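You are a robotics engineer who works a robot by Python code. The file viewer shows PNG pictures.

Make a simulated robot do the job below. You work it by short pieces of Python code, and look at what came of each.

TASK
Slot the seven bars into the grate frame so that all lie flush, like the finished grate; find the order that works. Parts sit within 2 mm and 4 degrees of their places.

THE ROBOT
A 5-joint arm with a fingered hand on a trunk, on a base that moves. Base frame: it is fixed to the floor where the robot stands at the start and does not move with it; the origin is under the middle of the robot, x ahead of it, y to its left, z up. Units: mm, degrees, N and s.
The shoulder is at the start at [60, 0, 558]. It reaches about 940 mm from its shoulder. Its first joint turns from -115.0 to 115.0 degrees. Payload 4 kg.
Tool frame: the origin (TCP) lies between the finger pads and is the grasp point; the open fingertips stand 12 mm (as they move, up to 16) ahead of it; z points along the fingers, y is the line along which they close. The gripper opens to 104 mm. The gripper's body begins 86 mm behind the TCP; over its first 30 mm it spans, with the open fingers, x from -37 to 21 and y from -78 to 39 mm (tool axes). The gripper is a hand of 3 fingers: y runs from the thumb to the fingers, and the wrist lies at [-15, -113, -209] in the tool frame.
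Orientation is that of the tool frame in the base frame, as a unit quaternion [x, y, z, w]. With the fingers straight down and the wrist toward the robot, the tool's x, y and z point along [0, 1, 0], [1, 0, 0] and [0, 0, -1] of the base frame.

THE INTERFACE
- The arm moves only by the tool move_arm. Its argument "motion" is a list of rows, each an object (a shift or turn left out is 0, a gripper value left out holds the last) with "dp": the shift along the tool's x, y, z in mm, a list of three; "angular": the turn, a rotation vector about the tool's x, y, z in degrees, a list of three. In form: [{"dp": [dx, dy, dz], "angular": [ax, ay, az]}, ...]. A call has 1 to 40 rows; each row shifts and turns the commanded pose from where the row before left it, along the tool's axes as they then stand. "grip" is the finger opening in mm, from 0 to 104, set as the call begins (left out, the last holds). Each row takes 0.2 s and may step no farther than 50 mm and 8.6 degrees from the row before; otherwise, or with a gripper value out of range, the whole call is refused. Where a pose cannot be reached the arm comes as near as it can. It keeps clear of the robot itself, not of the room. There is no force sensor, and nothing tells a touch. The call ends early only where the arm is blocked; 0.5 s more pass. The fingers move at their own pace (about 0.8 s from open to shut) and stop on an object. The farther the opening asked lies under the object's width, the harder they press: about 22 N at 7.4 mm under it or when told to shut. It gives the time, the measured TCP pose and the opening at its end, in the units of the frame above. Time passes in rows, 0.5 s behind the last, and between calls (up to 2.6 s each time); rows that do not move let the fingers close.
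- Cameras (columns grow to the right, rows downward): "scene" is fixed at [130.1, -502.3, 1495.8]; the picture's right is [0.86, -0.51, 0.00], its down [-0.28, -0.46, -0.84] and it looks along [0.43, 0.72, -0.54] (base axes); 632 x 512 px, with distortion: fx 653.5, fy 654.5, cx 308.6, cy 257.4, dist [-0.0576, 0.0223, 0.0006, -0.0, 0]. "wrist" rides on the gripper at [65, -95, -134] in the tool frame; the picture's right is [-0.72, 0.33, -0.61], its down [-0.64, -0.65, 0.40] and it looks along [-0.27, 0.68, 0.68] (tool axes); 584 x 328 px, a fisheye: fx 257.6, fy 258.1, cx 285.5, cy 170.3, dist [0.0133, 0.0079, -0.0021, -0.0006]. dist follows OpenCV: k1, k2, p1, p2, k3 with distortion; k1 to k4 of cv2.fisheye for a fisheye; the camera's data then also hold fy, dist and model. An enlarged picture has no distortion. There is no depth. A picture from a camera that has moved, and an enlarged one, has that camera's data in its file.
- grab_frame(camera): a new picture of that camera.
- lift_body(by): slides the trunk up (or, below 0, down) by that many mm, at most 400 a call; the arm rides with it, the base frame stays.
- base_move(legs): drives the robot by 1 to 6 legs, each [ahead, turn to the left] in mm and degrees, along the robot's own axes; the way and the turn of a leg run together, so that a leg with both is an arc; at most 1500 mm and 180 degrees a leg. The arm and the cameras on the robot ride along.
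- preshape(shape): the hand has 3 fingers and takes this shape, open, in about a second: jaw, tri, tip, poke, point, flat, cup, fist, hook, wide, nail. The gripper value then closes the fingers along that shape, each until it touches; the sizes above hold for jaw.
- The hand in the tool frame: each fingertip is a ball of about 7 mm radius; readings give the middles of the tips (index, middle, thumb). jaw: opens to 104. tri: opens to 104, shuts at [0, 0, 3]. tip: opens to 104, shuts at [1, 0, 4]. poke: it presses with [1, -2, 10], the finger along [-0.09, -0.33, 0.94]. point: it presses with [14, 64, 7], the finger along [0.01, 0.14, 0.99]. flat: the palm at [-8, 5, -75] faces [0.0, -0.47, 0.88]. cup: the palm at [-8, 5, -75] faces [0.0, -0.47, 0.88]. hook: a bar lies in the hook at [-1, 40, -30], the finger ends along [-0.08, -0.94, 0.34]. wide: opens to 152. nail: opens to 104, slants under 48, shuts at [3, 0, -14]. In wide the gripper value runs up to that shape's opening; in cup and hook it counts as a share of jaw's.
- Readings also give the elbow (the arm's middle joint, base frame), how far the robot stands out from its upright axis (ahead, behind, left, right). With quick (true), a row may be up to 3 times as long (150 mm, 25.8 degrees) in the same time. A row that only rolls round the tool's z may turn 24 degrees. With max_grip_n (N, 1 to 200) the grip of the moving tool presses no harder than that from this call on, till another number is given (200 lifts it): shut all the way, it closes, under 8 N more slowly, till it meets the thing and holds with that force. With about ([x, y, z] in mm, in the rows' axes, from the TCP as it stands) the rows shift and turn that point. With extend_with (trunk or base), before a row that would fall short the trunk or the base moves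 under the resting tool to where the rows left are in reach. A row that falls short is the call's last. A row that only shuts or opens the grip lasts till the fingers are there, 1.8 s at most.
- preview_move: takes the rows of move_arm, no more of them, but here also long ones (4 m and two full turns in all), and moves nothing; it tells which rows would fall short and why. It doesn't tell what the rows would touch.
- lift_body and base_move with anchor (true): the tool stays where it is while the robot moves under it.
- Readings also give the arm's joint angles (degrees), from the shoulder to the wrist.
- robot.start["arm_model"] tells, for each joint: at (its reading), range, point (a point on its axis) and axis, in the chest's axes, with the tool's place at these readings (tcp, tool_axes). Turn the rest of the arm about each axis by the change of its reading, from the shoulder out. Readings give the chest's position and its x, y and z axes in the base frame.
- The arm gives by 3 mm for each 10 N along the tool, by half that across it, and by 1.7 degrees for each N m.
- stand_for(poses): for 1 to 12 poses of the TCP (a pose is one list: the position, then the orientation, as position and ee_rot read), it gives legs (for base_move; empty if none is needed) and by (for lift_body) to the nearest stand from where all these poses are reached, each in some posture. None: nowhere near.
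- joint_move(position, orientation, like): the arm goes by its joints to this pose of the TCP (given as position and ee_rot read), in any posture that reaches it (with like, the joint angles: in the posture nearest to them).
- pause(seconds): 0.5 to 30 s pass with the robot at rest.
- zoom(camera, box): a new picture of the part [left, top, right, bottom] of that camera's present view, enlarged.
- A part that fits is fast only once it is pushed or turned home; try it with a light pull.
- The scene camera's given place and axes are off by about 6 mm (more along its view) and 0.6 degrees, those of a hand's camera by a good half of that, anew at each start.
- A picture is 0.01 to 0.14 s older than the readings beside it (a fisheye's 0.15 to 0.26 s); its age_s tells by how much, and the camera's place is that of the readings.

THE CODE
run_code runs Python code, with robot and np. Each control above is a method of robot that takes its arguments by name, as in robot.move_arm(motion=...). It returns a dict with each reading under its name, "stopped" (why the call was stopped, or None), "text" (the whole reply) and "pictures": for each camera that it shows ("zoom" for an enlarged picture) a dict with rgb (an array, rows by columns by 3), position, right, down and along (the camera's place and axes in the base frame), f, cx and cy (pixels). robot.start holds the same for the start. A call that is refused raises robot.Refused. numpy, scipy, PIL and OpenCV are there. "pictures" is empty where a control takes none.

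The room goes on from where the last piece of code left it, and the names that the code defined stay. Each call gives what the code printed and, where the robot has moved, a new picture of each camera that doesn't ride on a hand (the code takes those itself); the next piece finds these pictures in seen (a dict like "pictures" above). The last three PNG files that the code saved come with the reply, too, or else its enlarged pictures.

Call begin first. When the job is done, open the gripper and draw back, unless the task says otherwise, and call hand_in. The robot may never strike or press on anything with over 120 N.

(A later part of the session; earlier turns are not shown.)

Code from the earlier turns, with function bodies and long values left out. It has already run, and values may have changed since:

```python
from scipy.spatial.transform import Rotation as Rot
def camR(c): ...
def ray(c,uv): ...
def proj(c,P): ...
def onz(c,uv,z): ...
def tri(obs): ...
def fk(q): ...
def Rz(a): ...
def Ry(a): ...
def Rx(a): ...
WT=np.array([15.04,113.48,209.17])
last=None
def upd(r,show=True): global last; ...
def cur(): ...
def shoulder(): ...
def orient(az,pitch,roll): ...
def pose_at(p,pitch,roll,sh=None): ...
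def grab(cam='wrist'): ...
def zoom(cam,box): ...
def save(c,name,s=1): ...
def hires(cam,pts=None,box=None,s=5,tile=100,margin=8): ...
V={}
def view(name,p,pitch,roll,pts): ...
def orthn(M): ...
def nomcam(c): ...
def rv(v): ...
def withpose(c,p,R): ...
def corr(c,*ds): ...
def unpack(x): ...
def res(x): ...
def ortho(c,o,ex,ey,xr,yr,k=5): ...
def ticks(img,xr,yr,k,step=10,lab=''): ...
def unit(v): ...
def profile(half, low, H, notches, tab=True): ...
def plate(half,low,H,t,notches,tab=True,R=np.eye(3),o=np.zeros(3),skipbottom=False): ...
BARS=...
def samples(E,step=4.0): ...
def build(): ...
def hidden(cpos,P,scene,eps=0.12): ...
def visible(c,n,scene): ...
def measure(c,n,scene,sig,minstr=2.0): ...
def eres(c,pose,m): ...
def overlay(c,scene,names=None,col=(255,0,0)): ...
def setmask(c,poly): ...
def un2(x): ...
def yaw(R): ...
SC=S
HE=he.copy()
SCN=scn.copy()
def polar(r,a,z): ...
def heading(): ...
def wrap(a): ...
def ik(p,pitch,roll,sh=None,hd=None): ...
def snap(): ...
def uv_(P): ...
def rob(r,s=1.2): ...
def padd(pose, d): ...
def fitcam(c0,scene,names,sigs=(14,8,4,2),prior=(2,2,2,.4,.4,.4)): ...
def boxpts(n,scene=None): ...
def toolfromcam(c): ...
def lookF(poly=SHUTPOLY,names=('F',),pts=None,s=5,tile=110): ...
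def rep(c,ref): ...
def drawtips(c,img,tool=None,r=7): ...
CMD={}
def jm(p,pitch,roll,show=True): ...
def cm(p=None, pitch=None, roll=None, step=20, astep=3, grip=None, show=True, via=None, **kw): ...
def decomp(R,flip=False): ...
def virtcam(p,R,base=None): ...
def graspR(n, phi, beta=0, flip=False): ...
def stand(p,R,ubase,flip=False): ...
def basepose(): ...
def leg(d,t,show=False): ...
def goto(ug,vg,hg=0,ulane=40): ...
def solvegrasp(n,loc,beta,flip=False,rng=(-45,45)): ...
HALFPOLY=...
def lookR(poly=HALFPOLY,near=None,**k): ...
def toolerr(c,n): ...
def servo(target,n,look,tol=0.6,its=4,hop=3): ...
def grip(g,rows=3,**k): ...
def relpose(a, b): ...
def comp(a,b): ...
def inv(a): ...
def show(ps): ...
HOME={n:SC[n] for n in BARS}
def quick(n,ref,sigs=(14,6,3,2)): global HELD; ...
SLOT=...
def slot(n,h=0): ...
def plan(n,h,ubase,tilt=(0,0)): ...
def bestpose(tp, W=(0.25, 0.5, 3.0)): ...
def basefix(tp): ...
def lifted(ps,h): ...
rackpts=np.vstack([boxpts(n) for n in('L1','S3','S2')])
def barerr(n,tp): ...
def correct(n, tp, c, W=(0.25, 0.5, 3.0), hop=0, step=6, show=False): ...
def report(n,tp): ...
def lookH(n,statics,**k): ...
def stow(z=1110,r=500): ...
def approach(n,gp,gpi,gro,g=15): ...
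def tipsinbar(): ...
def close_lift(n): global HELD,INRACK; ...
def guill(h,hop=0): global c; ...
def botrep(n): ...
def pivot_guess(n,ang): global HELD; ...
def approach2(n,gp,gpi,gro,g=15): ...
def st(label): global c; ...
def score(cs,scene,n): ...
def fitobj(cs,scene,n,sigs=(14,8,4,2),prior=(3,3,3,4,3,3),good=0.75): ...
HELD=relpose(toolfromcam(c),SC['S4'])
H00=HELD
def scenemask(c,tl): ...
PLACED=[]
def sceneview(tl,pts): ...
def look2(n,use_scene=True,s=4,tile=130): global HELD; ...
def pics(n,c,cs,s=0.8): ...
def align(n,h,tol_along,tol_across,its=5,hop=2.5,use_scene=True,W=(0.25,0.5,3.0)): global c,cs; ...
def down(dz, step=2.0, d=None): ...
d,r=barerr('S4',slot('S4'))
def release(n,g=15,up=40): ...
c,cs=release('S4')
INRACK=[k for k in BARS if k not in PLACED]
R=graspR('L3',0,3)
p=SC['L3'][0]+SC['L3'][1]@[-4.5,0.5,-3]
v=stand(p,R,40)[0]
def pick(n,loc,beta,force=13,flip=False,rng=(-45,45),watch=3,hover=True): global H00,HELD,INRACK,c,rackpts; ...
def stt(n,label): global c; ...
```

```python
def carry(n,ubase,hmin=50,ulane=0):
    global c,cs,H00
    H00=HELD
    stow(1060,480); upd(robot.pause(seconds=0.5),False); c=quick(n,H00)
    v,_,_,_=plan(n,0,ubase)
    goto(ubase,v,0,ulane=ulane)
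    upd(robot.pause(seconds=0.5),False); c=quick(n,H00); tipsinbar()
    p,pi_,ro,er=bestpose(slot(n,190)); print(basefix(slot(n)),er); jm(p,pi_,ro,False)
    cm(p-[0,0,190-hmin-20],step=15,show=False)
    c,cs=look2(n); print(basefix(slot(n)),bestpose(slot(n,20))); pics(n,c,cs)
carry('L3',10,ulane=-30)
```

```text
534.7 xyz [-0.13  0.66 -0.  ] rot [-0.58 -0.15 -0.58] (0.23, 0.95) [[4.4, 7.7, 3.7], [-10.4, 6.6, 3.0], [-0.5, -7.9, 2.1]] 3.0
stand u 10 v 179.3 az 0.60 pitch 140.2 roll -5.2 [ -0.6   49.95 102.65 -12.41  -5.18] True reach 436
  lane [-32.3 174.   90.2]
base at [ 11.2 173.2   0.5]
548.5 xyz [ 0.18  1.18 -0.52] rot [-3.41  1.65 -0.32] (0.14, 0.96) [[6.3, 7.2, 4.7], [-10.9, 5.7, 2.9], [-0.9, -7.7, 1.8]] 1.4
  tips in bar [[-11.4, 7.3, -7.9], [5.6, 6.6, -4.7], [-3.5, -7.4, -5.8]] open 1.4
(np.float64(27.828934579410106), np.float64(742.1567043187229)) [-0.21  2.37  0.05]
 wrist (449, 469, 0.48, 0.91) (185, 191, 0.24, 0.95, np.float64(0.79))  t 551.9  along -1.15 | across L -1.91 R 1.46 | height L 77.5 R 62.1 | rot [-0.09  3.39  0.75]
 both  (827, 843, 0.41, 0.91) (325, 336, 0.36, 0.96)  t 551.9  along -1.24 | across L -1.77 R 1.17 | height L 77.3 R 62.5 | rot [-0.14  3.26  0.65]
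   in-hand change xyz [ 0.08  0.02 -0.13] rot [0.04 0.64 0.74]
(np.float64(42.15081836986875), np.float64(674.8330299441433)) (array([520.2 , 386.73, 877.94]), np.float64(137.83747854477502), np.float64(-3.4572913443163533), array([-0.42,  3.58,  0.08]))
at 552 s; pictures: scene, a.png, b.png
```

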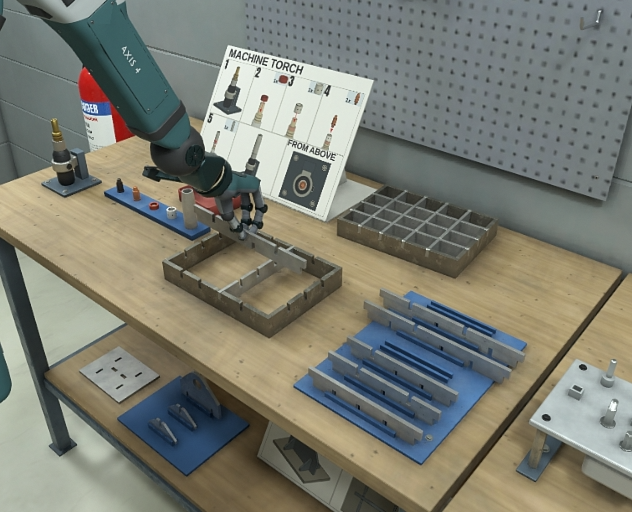

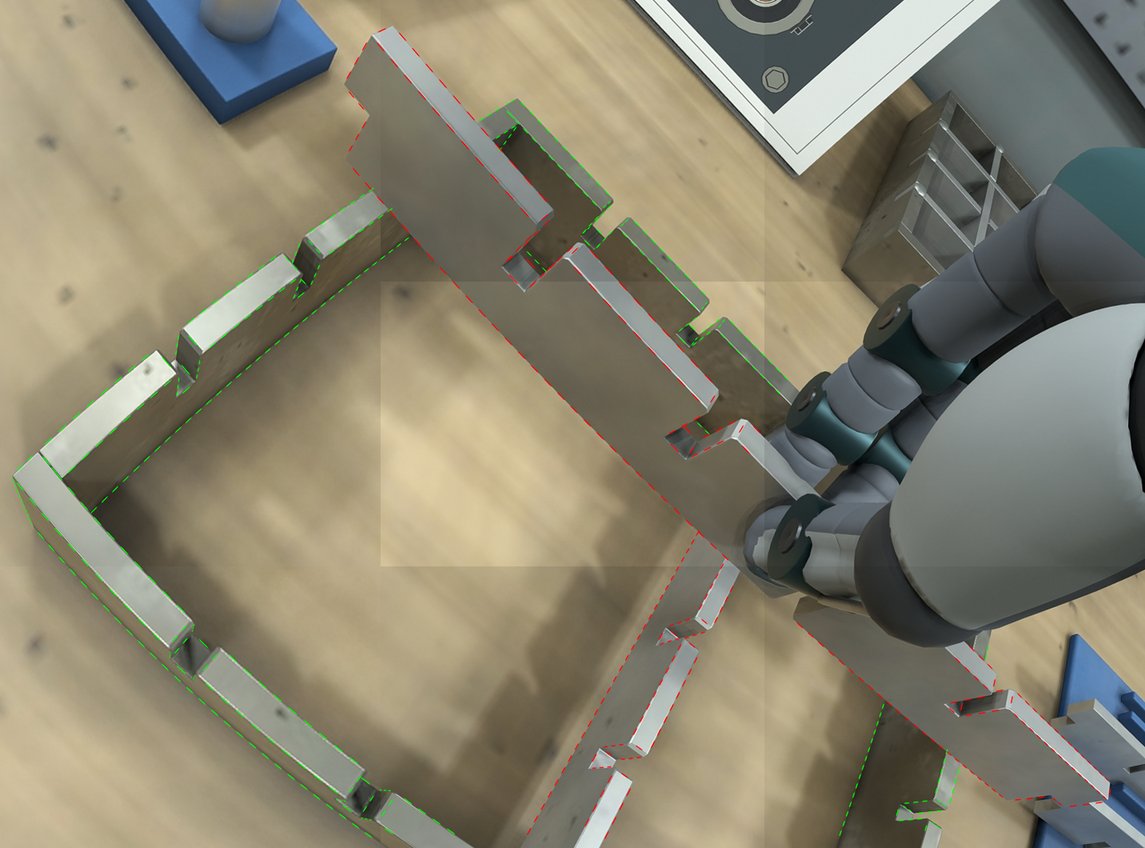

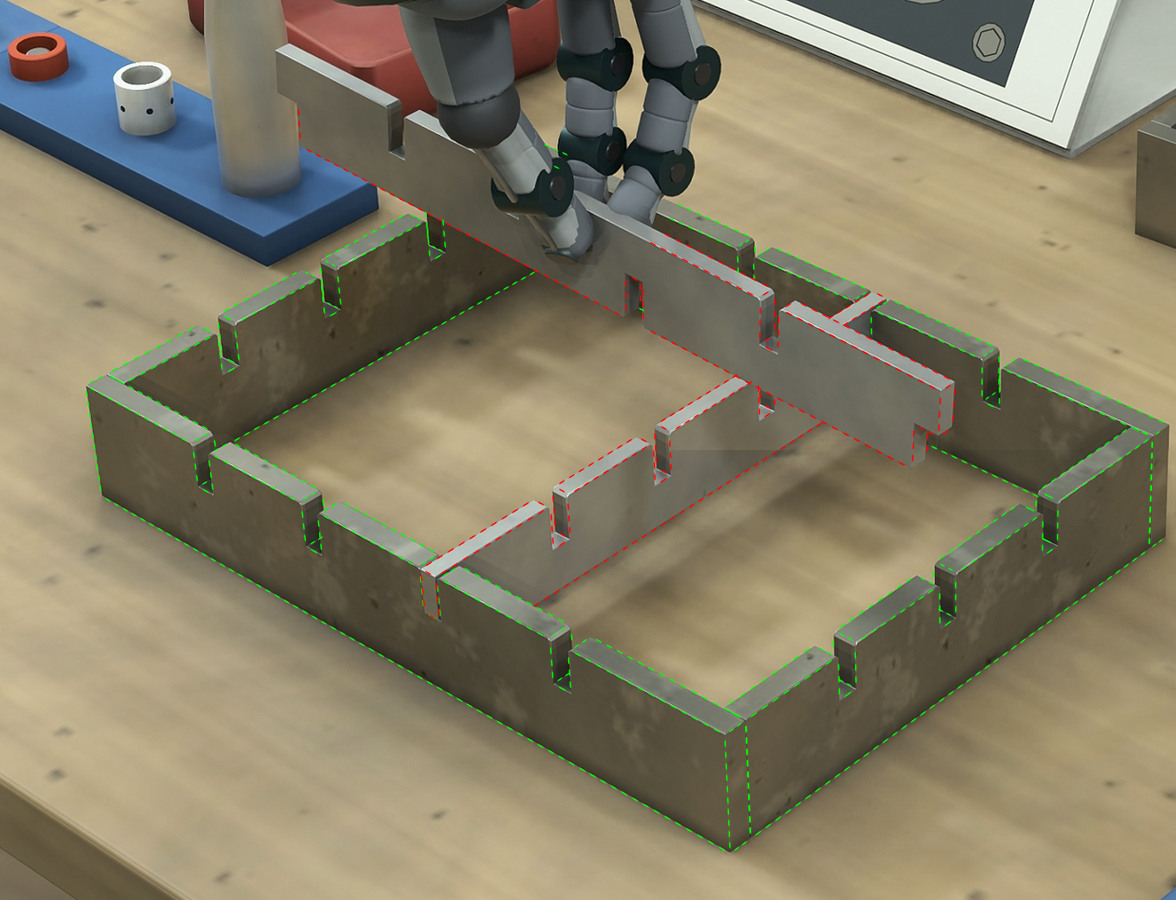

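```python
def turnfix(n,h=55,extra=0):
    global c,cs
    tp=slot(n); p,R=comp(tp,inv(HELD)); az,pitch,roll=decomp(R); w=p-R@WT
    nrm=np.array([-np.sin(np.radians(az)),np.cos(np.radians(az)),0]); b=np.array(last['chest position'])
    x=np.clip(((w-b)@nrm+extra)/60,-0.9,0.9); th=wrap(az+np.degrees(np.arcsin(x))-heading()); print('turn',th)
    cm([CMD['p'][0],CMD['p'][1],1030],step=20,show=False)
    leg(0,th)
    p,pi_,ro,er=bestpose(slot(n,170)); jm(p,pi_,ro,False); cm(p-[0,0,170-h],step=15,show=False)
    c,cs=look2(n); print(basefix(slot(n)),bestpose(slot(n,20))[3]); tipsinbar()
turnfix('L3')
d,r=barerr('L3',slot('L3'))
if abs(bestpose(slot('L3',20))[3][1])<2.2:
    ok=align('L3',35,0.5,1.2); print(ok)
pics('L3',c,cs)
```

```text
turn 46.323747488911266
 wrist (452, 471, 0.51, 0.87) (189, 192, 0.21, 0.94, np.float64(0.8))  t 560.9  along -1.55 | across L 3.27 R -0.50 | height L 56.7 R 52.6 | rot [ 1.08  0.9  -0.84]
 both  (800, 822, 0.43, 0.92) (327, 338, 0.31, 0.96)  t 560.9  along -1.64 | across L 3.28 R -0.77 | height L 56.6 R 53.0 | rot [ 1.07  0.8  -0.9 ]
   in-hand change xyz [-0.17  0.18 -0.17] rot [ 0.91  0.62 -0.87]
(np.float64(-0.853683488022539), np.float64(-1.112942479646632)) [-0.02 -0.07 -0.  ]
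  tips in bar [[-11.2, 6.9, -8.0], [5.9, 6.8, -4.0], [-2.5, -7.6, -6.7]] open 0.9
 wrist (478, 505, 0.68, 0.84) (191, 192, 0.21, 0.95, np.float64(0.82))  t 562.5  along 0.40 | across L -0.49 R 0.33 | height L 36.5 R 35.3 | rot [-0.58  0.28  0.18]
 both  (787, 803, 0.42, 0.93) (336, 341, 0.28, 0.95)  t 562.5  along 0.34 | across L -0.55 R 0.19 | height L 36.6 R 35.4 | rot [-0.52  0.27  0.16]
   in-hand change xyz [ 0.28  0.25 -0.14] rot [-0.25  0.35  0.16]
True
at 563 s; pictures: scene, a.png, b.png
```

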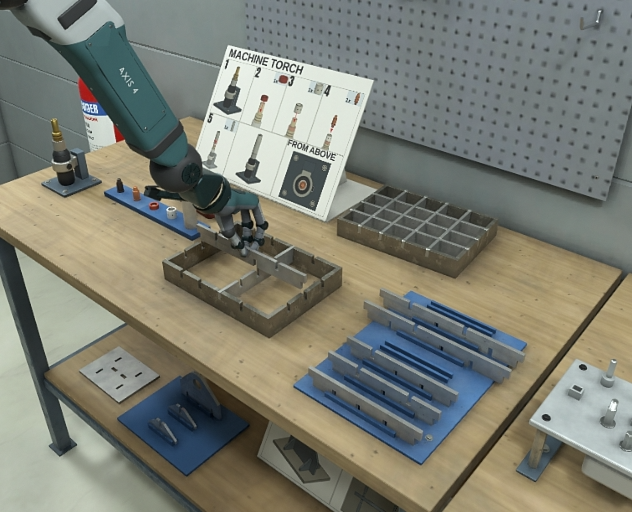

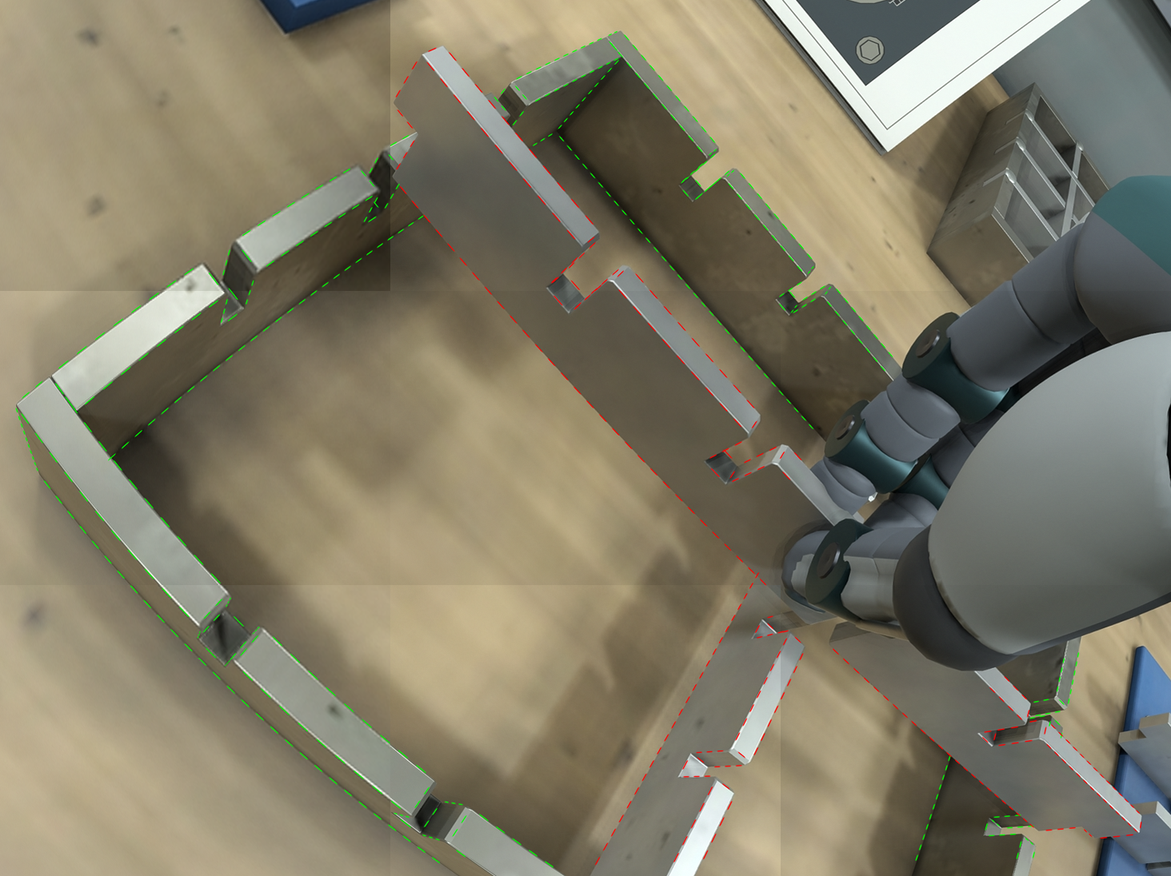

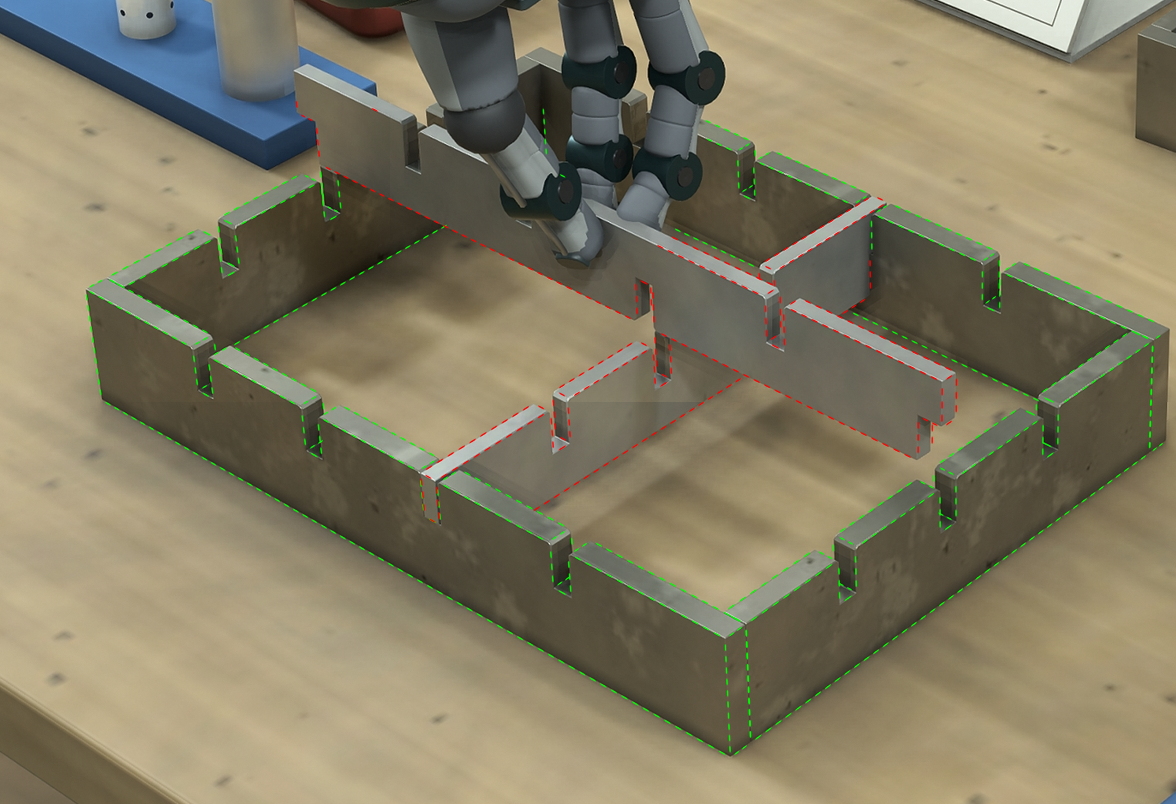

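```python
def insert(n,hfinal=1.0,use_scene=True,its=6):
    global c,cs
    ok=align(n,18.5,0.6,0.65,its=its,use_scene=use_scene); print('aligned',ok)
    if not ok: return False
    d,r=barerr(n,slot(n))
    down(d[1,2]-max(hfinal,10.5)); c,cs=look2(n,use_scene); d,r=barerr(n,slot(n))
    if d[:,2].max()>14.2: print('not in'); return False
    if hfinal<9:
        down(d[1,2]-hfinal,step=2.5); c,cs=look2(n,use_scene)
    return True
ok=insert('L3'); tipsinbar(); pics('L3',c,cs)
```

```text
wrist (475, 489, 0.73, 0.82) (181, 190, 0.23, 0.97, np.float64(0.79))  t 564.3  along 0.52 | across L -0.46 R 0.31 | height L 19.6 R 16.6 | rot [0.1  0.67 0.17]
 both  (787, 801, 0.45, 0.94) (304, 324, 0.26, 0.97)  t 564.3  along 0.48 | across L -0.48 R 0.13 | height L 19.7 R 16.9 | rot [0.17 0.62 0.13]
   in-hand change xyz [-0.03  0.05  0.01] rot [-0.06  0.42 -0.  ]
aligned True
 wrist (476, 489, 0.74, 0.79) (177, 184, 0.29, 0.95, np.float64(0.78))  t 565.8  along 0.48 | across L 0.12 R 0.08 | height L 10.1 R 11.7 | rot [ 0.28 -0.36 -0.01]
 both  (768, 782, 0.44, 0.93) (296, 309, 0.29, 0.95)  t 565.8  along 0.44 | across L 0.03 R -0.11 | height L 10.3 R 12.0 | rot [ 0.41 -0.38 -0.03]
   in-hand change xyz [-0.29 -0.13  0.18] rot [ 0.22 -0.95 -0.16]
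 wrist (484, 498, 0.78, 0.78) (172, 178, 0.25, 0.95, np.float64(0.78))  t 567.7  along 0.43 | across L 0.00 R -0.01 | height L -0.4 R 3.0 | rot [ 0.68 -0.75  0.  ]
 both  (749, 761, 0.45, 0.93) (275, 296, 0.41, 0.95)  t 567.7  along 0.41 | across L -0.04 R -0.03 | height L -0.3 R 2.9 | rot [ 0.71 -0.71  0.01]
   in-hand change xyz [-0.2   0.11 -0.02] rot [ 0.23 -0.32  0.05]
  tips in bar [[-11.0, 6.6, -7.9], [7.7, 7.2, -4.3], [-3.4, -8.0, -5.7]] open 2.0
at 568 s; pictures: scene, a.png, b.png
```

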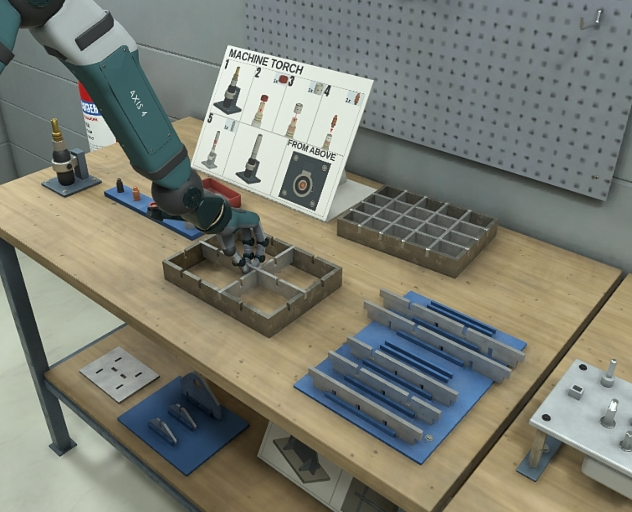

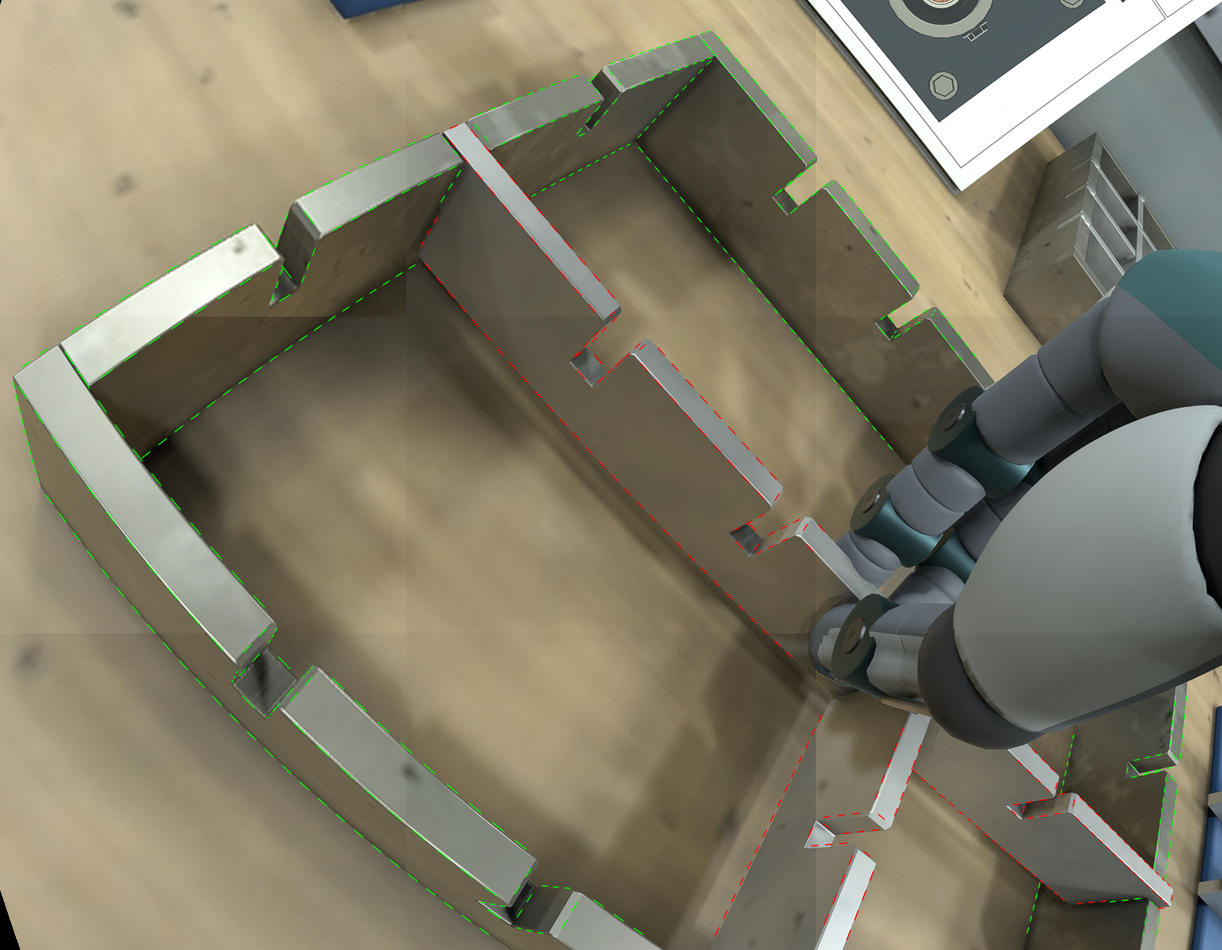

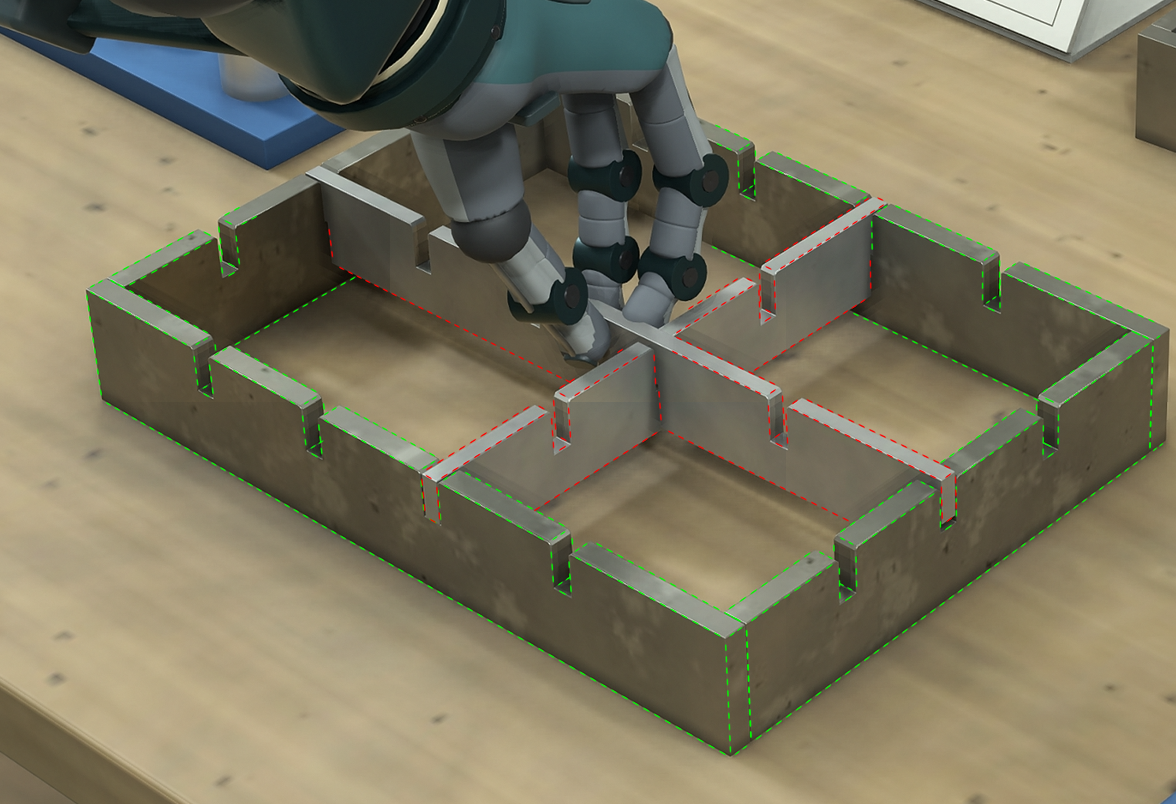

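```python
down(1.3,step=2)
c,cs=release('L3'); pics('L3',c,cs)
cf2=corr(V['f3'],HE); cs0=corr(V['s0'],SCN)
P,e=tri([(cs0,np.array([137,60])/0.6),(cf2,np.array([717,143])/0.5)]); print('nozzle top',uv_(P),P[2],e)
```

```text
t 570.5 pos [518.3, 387.5, 856.6] grip 15.7 q [50.1, 45.1, 112.7, -20.2, -9.9] base [-45.6, 163.0, 66.1] chest [-46.8, 167.9, 1157.8] stop None
  tips [[6.3, 13.1, 3.5], [-11.0, 15.7, 3.5], [0.0, -15.4, 1.9]]
 released (392, 401, 0.28, 0.93, np.float64(0.79))  t 572.8  along 0.27 | across L -0.14 R -0.10 | height L -0.1 R -0.1 | rot [0.81 0.01 0.01]
nozzle top [[672. 415.]] 911.6764652301505 [np.float64(0.3238226510679593), np.float64(0.32382265106783775)]
at 573 s; pictures: scene, a.png, b.png
```

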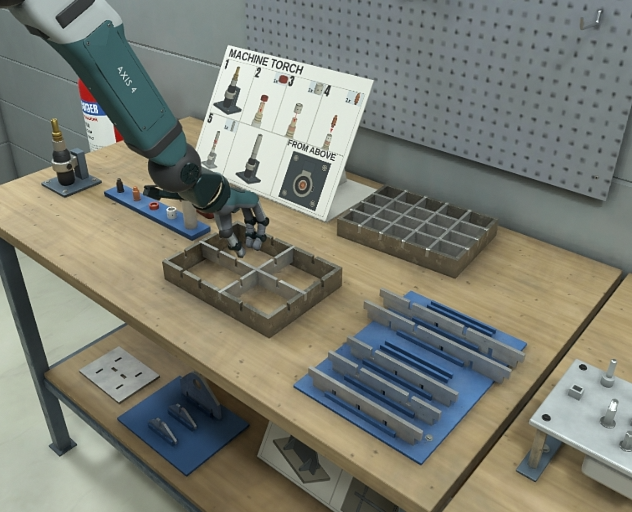

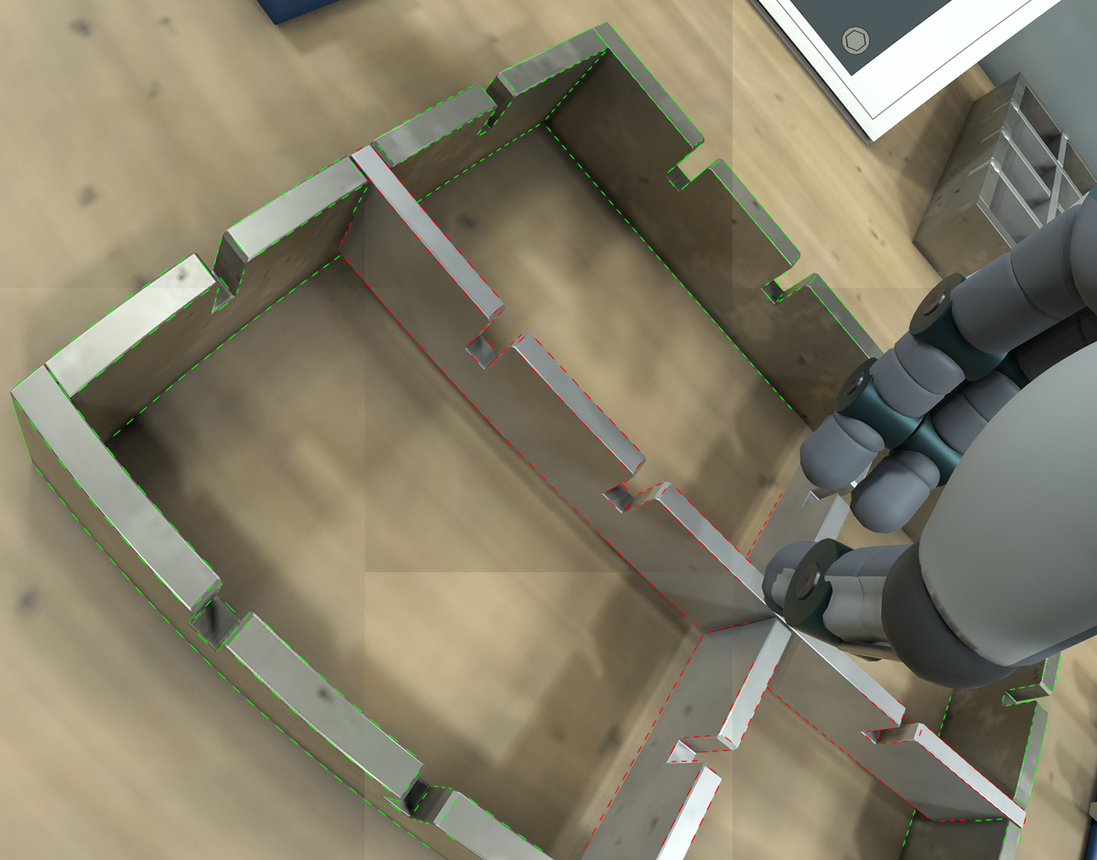

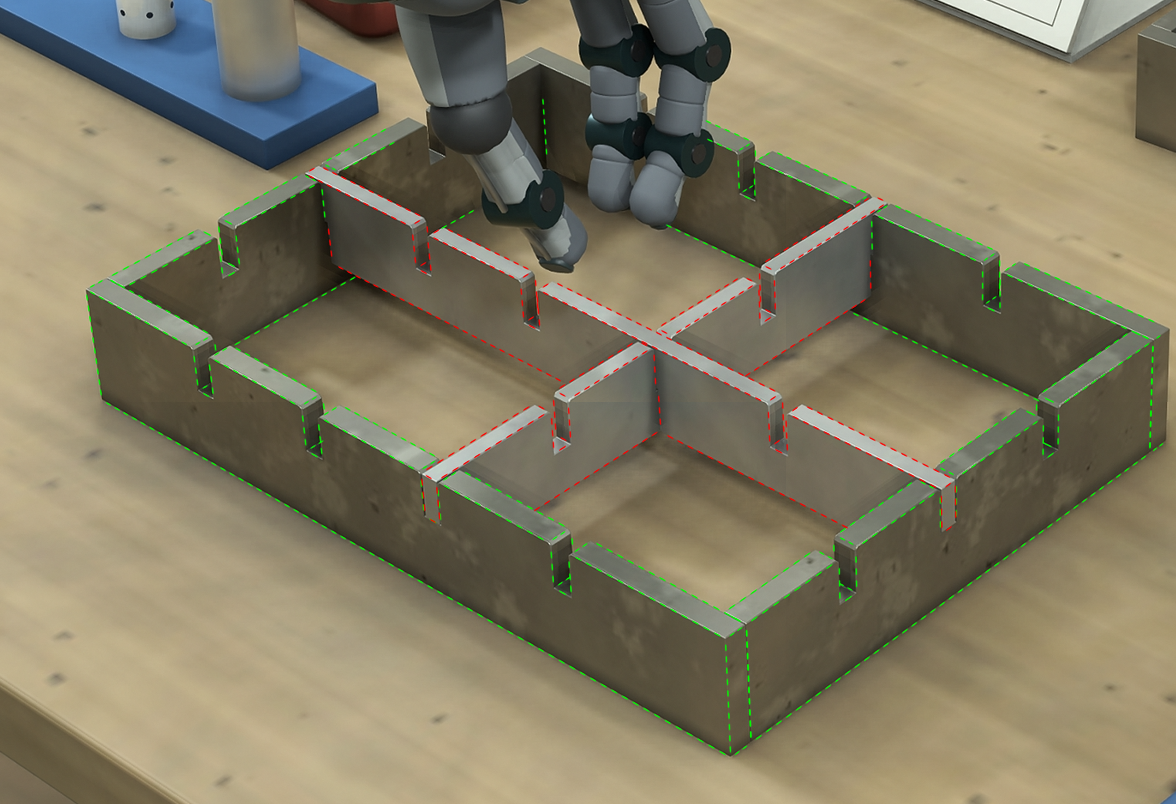

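```python
def placed(n):
    global INRACK
    PLACED.append(n); INRACK=[k for k in BARS if k not in PLACED]
placed('L3')
cm([CMD['p'][0],CMD['p'][1],1090],step=20,show=False)
leg(0,-basepose()[2]+0.0) if False else None
cm(polar(480,heading()-35,1100),143,0,step=25,astep=4,show=False)
R=graspR('S2',27,3); p=SC['S2'][0]+SC['S2'][1]@[1.8,0.5,-3.6]; v=stand(p,R,10)[0]; print(v)
goto(10,v,0,ulane=-30)
def pick(n,loc,beta,force=13,gr=0,flip=False,rng=(-45,45),watch=3,hover=True):
    global c,HELD,INRACK,rackpts,H00
    gp,gpi,gro=solvegrasp(n,loc,beta,flip,rng)
    if hover: jm(gp+[0,0,170],gpi,gro,False)
    cm(gp+[0,0,35],gpi,gro,grip=15,show=False); upd(robot.pause(seconds=0.5),False)
    c=lookR(); ps,info=fitobj([c],SC,n,prior=(3,2,.1,.3,.05,2)); print('  bar vs model',show(relpose(SC[n],ps)),info); SC[n]=HOME[n]=(ps[0],Rz(yaw(ps[1])))
    gp,gpi,gro=solvegrasp(n,loc,beta,flip,rng); cm(gp+[0,0,20],gpi,gro,show=False)
    c=approach2(n,gp,gpi,gro)
    HELD=relpose(toolfromcam(c),SC[n]); INRACK=[k for k in INRACK if k!=n]
    rackpts=np.vstack([boxpts(k) for k in INRACK]+[boxpts(n)])
    grip(gr,8,max_grip_n=5); upd(robot.move_arm(motion=[{'dp':[0,0,0]}]*5,max_grip_n=force)); stt(n,'closed')
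    cm(CMD['p']+[0,0,5.5],step=2,show=False); upd(robot.pause(seconds=1.5),False); stt(n,'up5')
    if relpose(HOME[n],SC[n])[0][2]<2: print('did not come up'); return
    cm(CMD['p']+[0,0,9],step=3,show=False); stt(n,'up14')
    H00=HELD
    for i in range(watch):
        upd(robot.pause(seconds=6),False); c=quick(n,H00,sigs=(20,10,5,2))
        if np.linalg.norm(Rot.from_matrix(H00[1].T@HELD[1]).as_rotvec(degrees=True))>2.5: break
    stt(n,'end')
    save(drawtips(c,overlay(c,SC,[n]+INRACK)),'a.png')
pick('S2',[1.6,0.5,-3.7],3,force=15,gr=2,watch=4)
plan('S2',0,120); plan('S2',20,120,(0,5))
```

```text
-444.17494530750344
  lane [ -33.7 -437.6   88.2]
base at [  11.7 -438.6    1.5]
phi 26.4 az 27.9 pitch 133.3 roll 37.6 (array([-26.45,  52.55, 108.63, -27.83,  37.64]), np.True_) [array([-5.5, 10.2, -4.1]), array([  9.8,  10.7, -12.3]), array([ -0.5, -10.9,  -6.4])]
  bar vs model xyz [ 0.06 -0.01  0.  ] rot [ 0.01 -0.    0.  ] (93, 94, 0.33, 0.92, np.float64(0.77))
phi 26.1 az 27.7 pitch 133.5 roll 37.3 (array([-26.23,  52.43, 108.47, -27.44,  37.33]), np.True_) [array([-5.5, 10.2, -4.1]), array([  9.9,  10.7, -12.3]), array([ -0.5, -10.9,  -6.4])]
  hover err (array([-0.87, -1.01, -0.23]), array([-0.02,  0.18, -0.05])) (542, 548, 0.44, 0.94)
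  err in bar axes [0.43 0.35 0.04] (579, 585, 0.45, 0.94)
t 600.1 pos [558.5, 30.7, 852.5] grip 2.3 q [-26.2, 46.4, 120.7, -33.7, 37.4] base [152.1, -412.2, 20.4] chest [151.9, -410.1, 1157.3] stop None
  tips [[6.0, 7.5, 4.3], [-11.4, 7.0, 3.5], [0.7, -11.0, 3.0]]
t 601.6 pos [558.5, 30.8, 852.5] grip 2.5 q [-26.2, 46.4, 120.7, -33.7, 37.4] base [152.1, -412.2, 20.4] chest [151.9, -410.0, 1157.3] stop None
  in-hand change xyz [ 0.44 -0.07  0.26] rot [-0.27 -0.19 -0.49] (90, 92, 0.19, 1.0, np.float64(0.8)) (511, 524, 0.4, 0.96)
closed xyz [0.3  0.02 0.27] rot [-0.24 -0.22 -0.47]
  tips in bar [[-5.5, 7.5, -5.2], [10.4, 8.2, -11.7], [-0.4, -7.8, -6.8]] open 2.5
  in-hand change xyz [-0.73 -0.36  0.15] rot [ 1.05 -0.7   0.58] (93, 95, 0.21, 0.98, np.float64(0.86)) (501, 512, 0.41, 0.93)
up5 xyz [-0.42 -0.29  6.46] rot [ 0.75 -0.91  0.11]
  tips in bar [[-6.4, 7.1, -4.5], [11.0, 8.2, -12.2], [0.1, -7.6, -6.8]] open 2.1
  in-hand change xyz [-0.   -0.02  0.02] rot [-0.04 -0.04 -0.02] (109, 111, 0.14, 0.99, np.float64(0.87)) (483, 492, 0.41, 0.96)
up14 xyz [-0.15 -0.24 16.17] rot [ 0.67 -0.95  0.08]
  tips in bar [[-6.4, 7.1, -4.5], [11.0, 8.3, -12.2], [0.1, -7.5, -6.8]] open 2.1
612.5 xyz [-0.12 -0.01  0.03] rot [ 0.01 -0.08 -0.06] (0.14, 0.97) [[7.6, 5.6, 4.5], [-11.4, 7.0, 3.5], [0.6, -8.9, 3.0]] 2.1
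618.5 xyz [0.14 0.48 0.01] rot [-1.2  -0.89 -1.62] (0.14, 0.99) [[6.0, 7.3, 3.7], [-11.2, 7.3, 3.2], [-0.2, -8.8, 1.6]] 2.1
624.5 xyz [ 0.24  0.46 -0.35] rot [-0.61 -0.92 -1.09] (0.14, 0.99) [[6.0, 7.3, 3.7], [-11.2, 7.3, 3.2], [-0.4, -8.7, 3.4]] 1.5
630.5 xyz [-0.1   0.55 -0.54] rot [-1.27  0.4   2.38] (0.16, 0.97) [[6.3, 6.6, 3.8], [-10.1, 7.8, 3.9], [-0.4, -8.7, 3.4]] 0.6
  in-hand change xyz [ 0.22 -0.02  0.13] rot [-0.15 -0.61 -0.82] (107, 109, 0.12, 0.99, np.float64(0.89)) (481, 491, 0.41, 0.96)
end xyz [-0.08  0.33 15.76] rot [-0.74 -1.18  1.63]
  tips in bar [[-4.8, 7.7, -3.8], [9.7, 7.5, -10.7], [0.5, -7.7, -7.4]] open 1.3
stand u 120 v 1047.2 az -62.69 pitch 132.2 roll 38.4 [62.69 99.96  0.   32.28 38.38] False reach 742
stand u 120 v 929.1 az -58.86 pitch 129.8 roll 44.2 [58.86 75.12 50.13  4.59 44.21] True reach 632
at 631 s; pictures: scene, a.png
```

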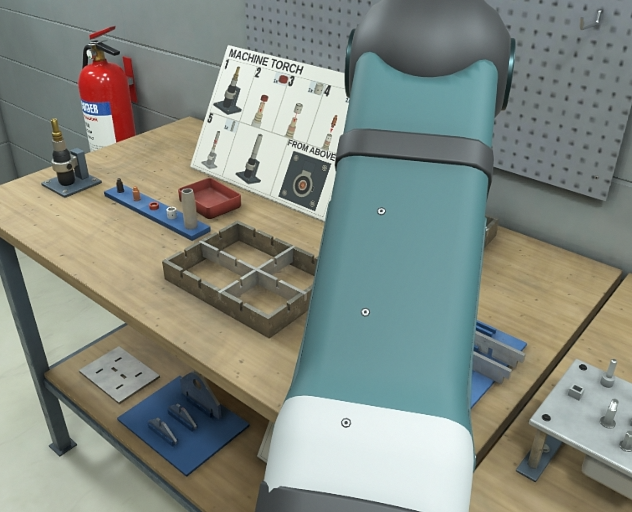

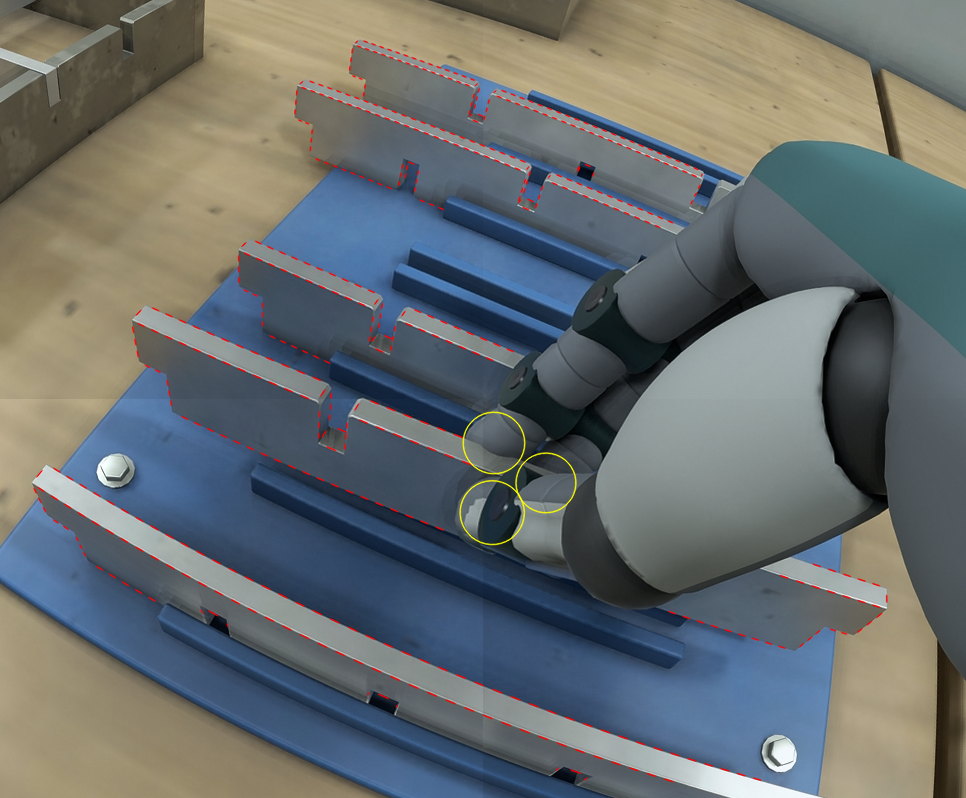

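```python
upd(robot.move_arm(motion=[{'dp':[0,0,0]}]*3,max_grip_n=10)); stt('S2','10N')
H00=HELD
for i in range(6):
    upd(robot.pause(seconds=3),False); c=quick('S2',H00,sigs=(20,10,5,2))
    if np.linalg.norm(H00[0]-HELD[0])>1.2: break
stt('S2','end'); plan('S2',20,120,(0,5)); plan('S2',20,135,(0,5))
save(drawtips(c,overlay(c,SC,['S2']+INRACK)),'a.png')
```

```text
t 632.0 pos [559.8, 29.9, 868.9] grip 1.5 q [-26.2, 43.8, 121.6, -32.0, 37.4] base [152.1, -412.2, 20.4] chest [152.0, -410.0, 1157.3] stop None
  in-hand change xyz [-0.17  0.17 -0.12] rot [-0.59  0.2  -1.09] (110, 110, 0.13, 0.98, np.float64(0.9)) (481, 491, 0.41, 0.96)
10N xyz [-0.22  0.49 15.62] rot [-1.32 -1.    0.54]
  tips in bar [[-4.1, 7.8, -4.6], [9.8, 7.7, -10.5], [0.8, -7.8, -7.4]] open 0.8
635.5 xyz [ 0.26 -0.28  0.14] rot [ 0.13  0.73 -0.42] (0.12, 0.97) [[5.3, 7.3, 4.2], [-9.8, 6.8, 3.3], [-0.4, -8.7, 3.4]] 2.3
638.5 xyz [ 0.01 -0.33  0.33] rot [ 0.51 -0.46 -0.47] (0.14, 0.98) [[6.1, 6.4, 3.7], [-9.8, 6.8, 3.3], [-0.4, -8.7, 3.4]] 2.3
641.5 xyz [ 0.01 -0.3   0.29] rot [ 0.48 -0.46 -0.46] (0.14, 0.97) [[6.1, 6.4, 3.7], [-9.8, 6.8, 3.3], [-0.4, -8.7, 3.4]] 2.3
644.5 xyz [ 0.01 -0.3   0.29] rot [ 0.48 -0.46 -0.46] (0.15, 0.97) [[6.1, 6.4, 3.7], [-9.8, 6.8, 3.3], [-0.4, -8.7, 3.4]] 2.3
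647.5 xyz [ 0.01 -0.3   0.29] rot [ 0.48 -0.47 -0.47] (0.15, 0.97) [[6.1, 6.4, 3.7], [-9.8, 6.8, 3.3], [-0.4, -8.7, 3.4]] 2.3
650.5 xyz [ 0.01 -0.3   0.29] rot [ 0.48 -0.46 -0.47] (0.15, 0.97) [[6.1, 6.4, 3.7], [-9.8, 6.8, 3.3], [-0.4, -8.7, 3.4]] 2.3
  in-hand change xyz [ 0.03 -0.    0.01] rot [0.03 0.04 0.03] (110, 110, 0.15, 0.98, np.float64(0.89)) (478, 491, 0.41, 0.96)
end xyz [-0.19  0.2  15.93] rot [-0.8  -1.42  0.11]
  tips in bar [[-4.7, 7.5, -4.0], [9.6, 7.9, -10.9], [0.8, -7.5, -7.6]] open 2.3
stand u 120 v 888.4 az -57.28 pitch 129.6 roll 44.3 [57.28 69.82 61.86 -2.12 44.32] True reach 599
stand u 135 v 865.0 az -57.28 pitch 129.6 roll 44.3 [57.28 66.14 70.06 -6.65 44.32] True reach 572
at 651 s; pictures: scene, a.png
```

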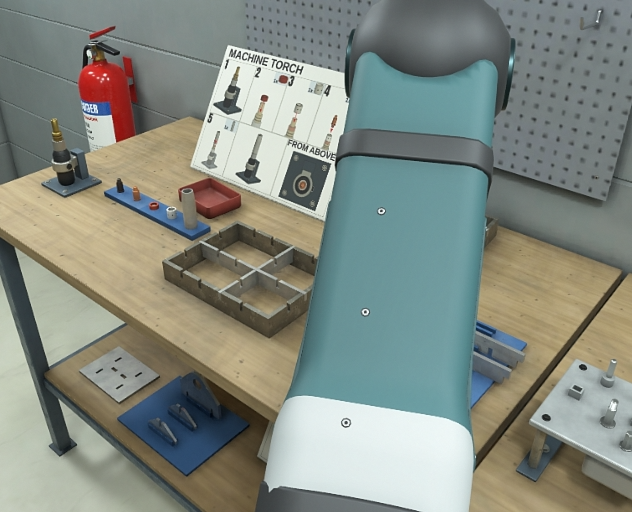

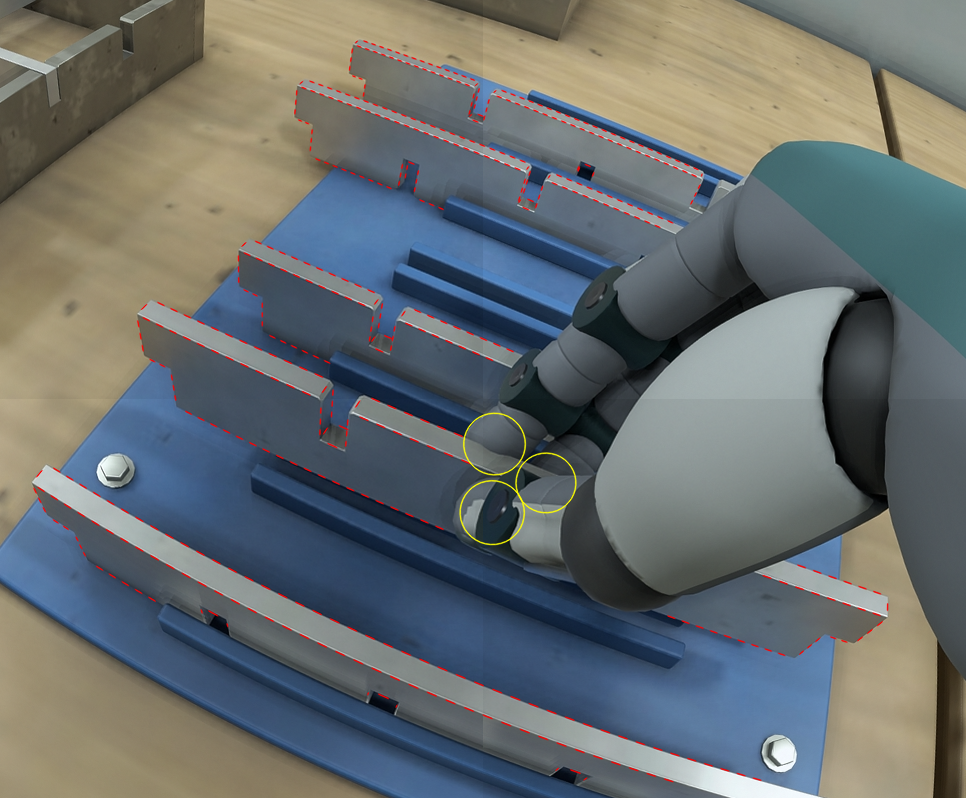

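```python
def tslot(n,h,dl):
    sn=5.1 if SLOT[n][1]==-90 else -5.1
    g=np.array([sn,0,-27.]); Rr=Ry(dl)
    return comp(slot(n,h),(g-Rr@g,Rr))
def carryT(n,ubase,dl,ulane=20):
    global c,cs,H00
    H00=HELD
    stow(1090,480); upd(robot.pause(seconds=0.5),False); c=quick(n,H00)
    v,_,_,_=plan(n,20,ubase,(0,dl))
    goto(ubase,v,0,ulane=ulane)
    upd(robot.pause(seconds=0.5),False); c=quick(n,H00); tipsinbar()
    off,dist=basefix(tslot(n,20,dl)); print('basefix',off,dist)
    if abs(off)>10 and basepose()[0]+dist<148: leg(dist,0)
    p,pi_,ro,er=bestpose(tslot(n,220,dl)); print(basefix(tslot(n,20,dl)),er,ik(p,pi_,ro),ik(p-[0,0,200],pi_,ro)); jm(p,pi_,ro,False)
    cm(p-[0,0,220-60],step=15,show=False)
    c,cs=look2(n); print(basefix(tslot(n,20,dl)),bestpose(tslot(n,20,dl))); pics(n,c,cs)
carryT('S2',115,5)
```

```text
657.2 xyz [ 0.06  0.04 -0.06] rot [-0.17 -0.24 -0.35] (0.19, 0.97) [[6.1, 6.4, 3.7], [-9.8, 6.8, 3.3], [-0.4, -8.7, 3.4]] 2.3
stand u 115 v 886.1 az -56.87 pitch 129.3 roll 44.4 [56.87 69.96 61.74 -2.44 44.44] True reach 599
  lane [ 18.3 896.8  90.1]
base at [113.9 894.2  -1. ]
674.0 xyz [ 0.02  0.33 -0.31] rot [ 0.53 -0.58 -1.27] (0.22, 0.99) [[5.2, 6.4, 3.9], [-11.5, 6.2, 3.4], [-1.6, -9.5, 3.0]] 2.4
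  tips in bar [[-4.2, 7.1, -4.3], [10.7, 7.2, -11.7], [2.1, -8.7, -7.5]] open 2.4
basefix -25.19162846598154 -30.975924478627196
(np.float64(-2.4338025224291853), np.float64(-2.9923361800448545)) [ 0.22 -0.07 -0.  ] (array([54.59, 53.4 , 56.93, 19.11, 45.  ]), np.True_) (array([54.59, 73.23, 54.62,  1.59, 45.  ]), np.True_)
 wrist (558, 574, 0.39, 0.9) (109, 110, 0.15, 0.96, np.float64(0.82))  t 680.7  along 0.30 | across L -0.25 R 0.08 | height L 65.5 R 55.1 | rot [-0.89  3.15  0.12]
 both  (1019, 1047, 0.45, 0.95) (253, 257, 0.54, 0.96)  t 680.7  along 0.62 | across L -0.82 R -0.09 | height L 66.3 R 55.3 | rot [-0.98  3.31  0.25]
   in-hand change xyz [-0.34 -0.04  0.11] rot [-1.17 -1.67  0.14]
(np.float64(-6.526117349272327), np.float64(-8.058906603435155)) (array([496.12, 455.66, 877.3 ]), np.float64(127.27549114485682), np.float64(45.530403270645145), array([ 0.63, -0.2 , -0.01]))
at 681 s; pictures: scene, a.png, b.png
```

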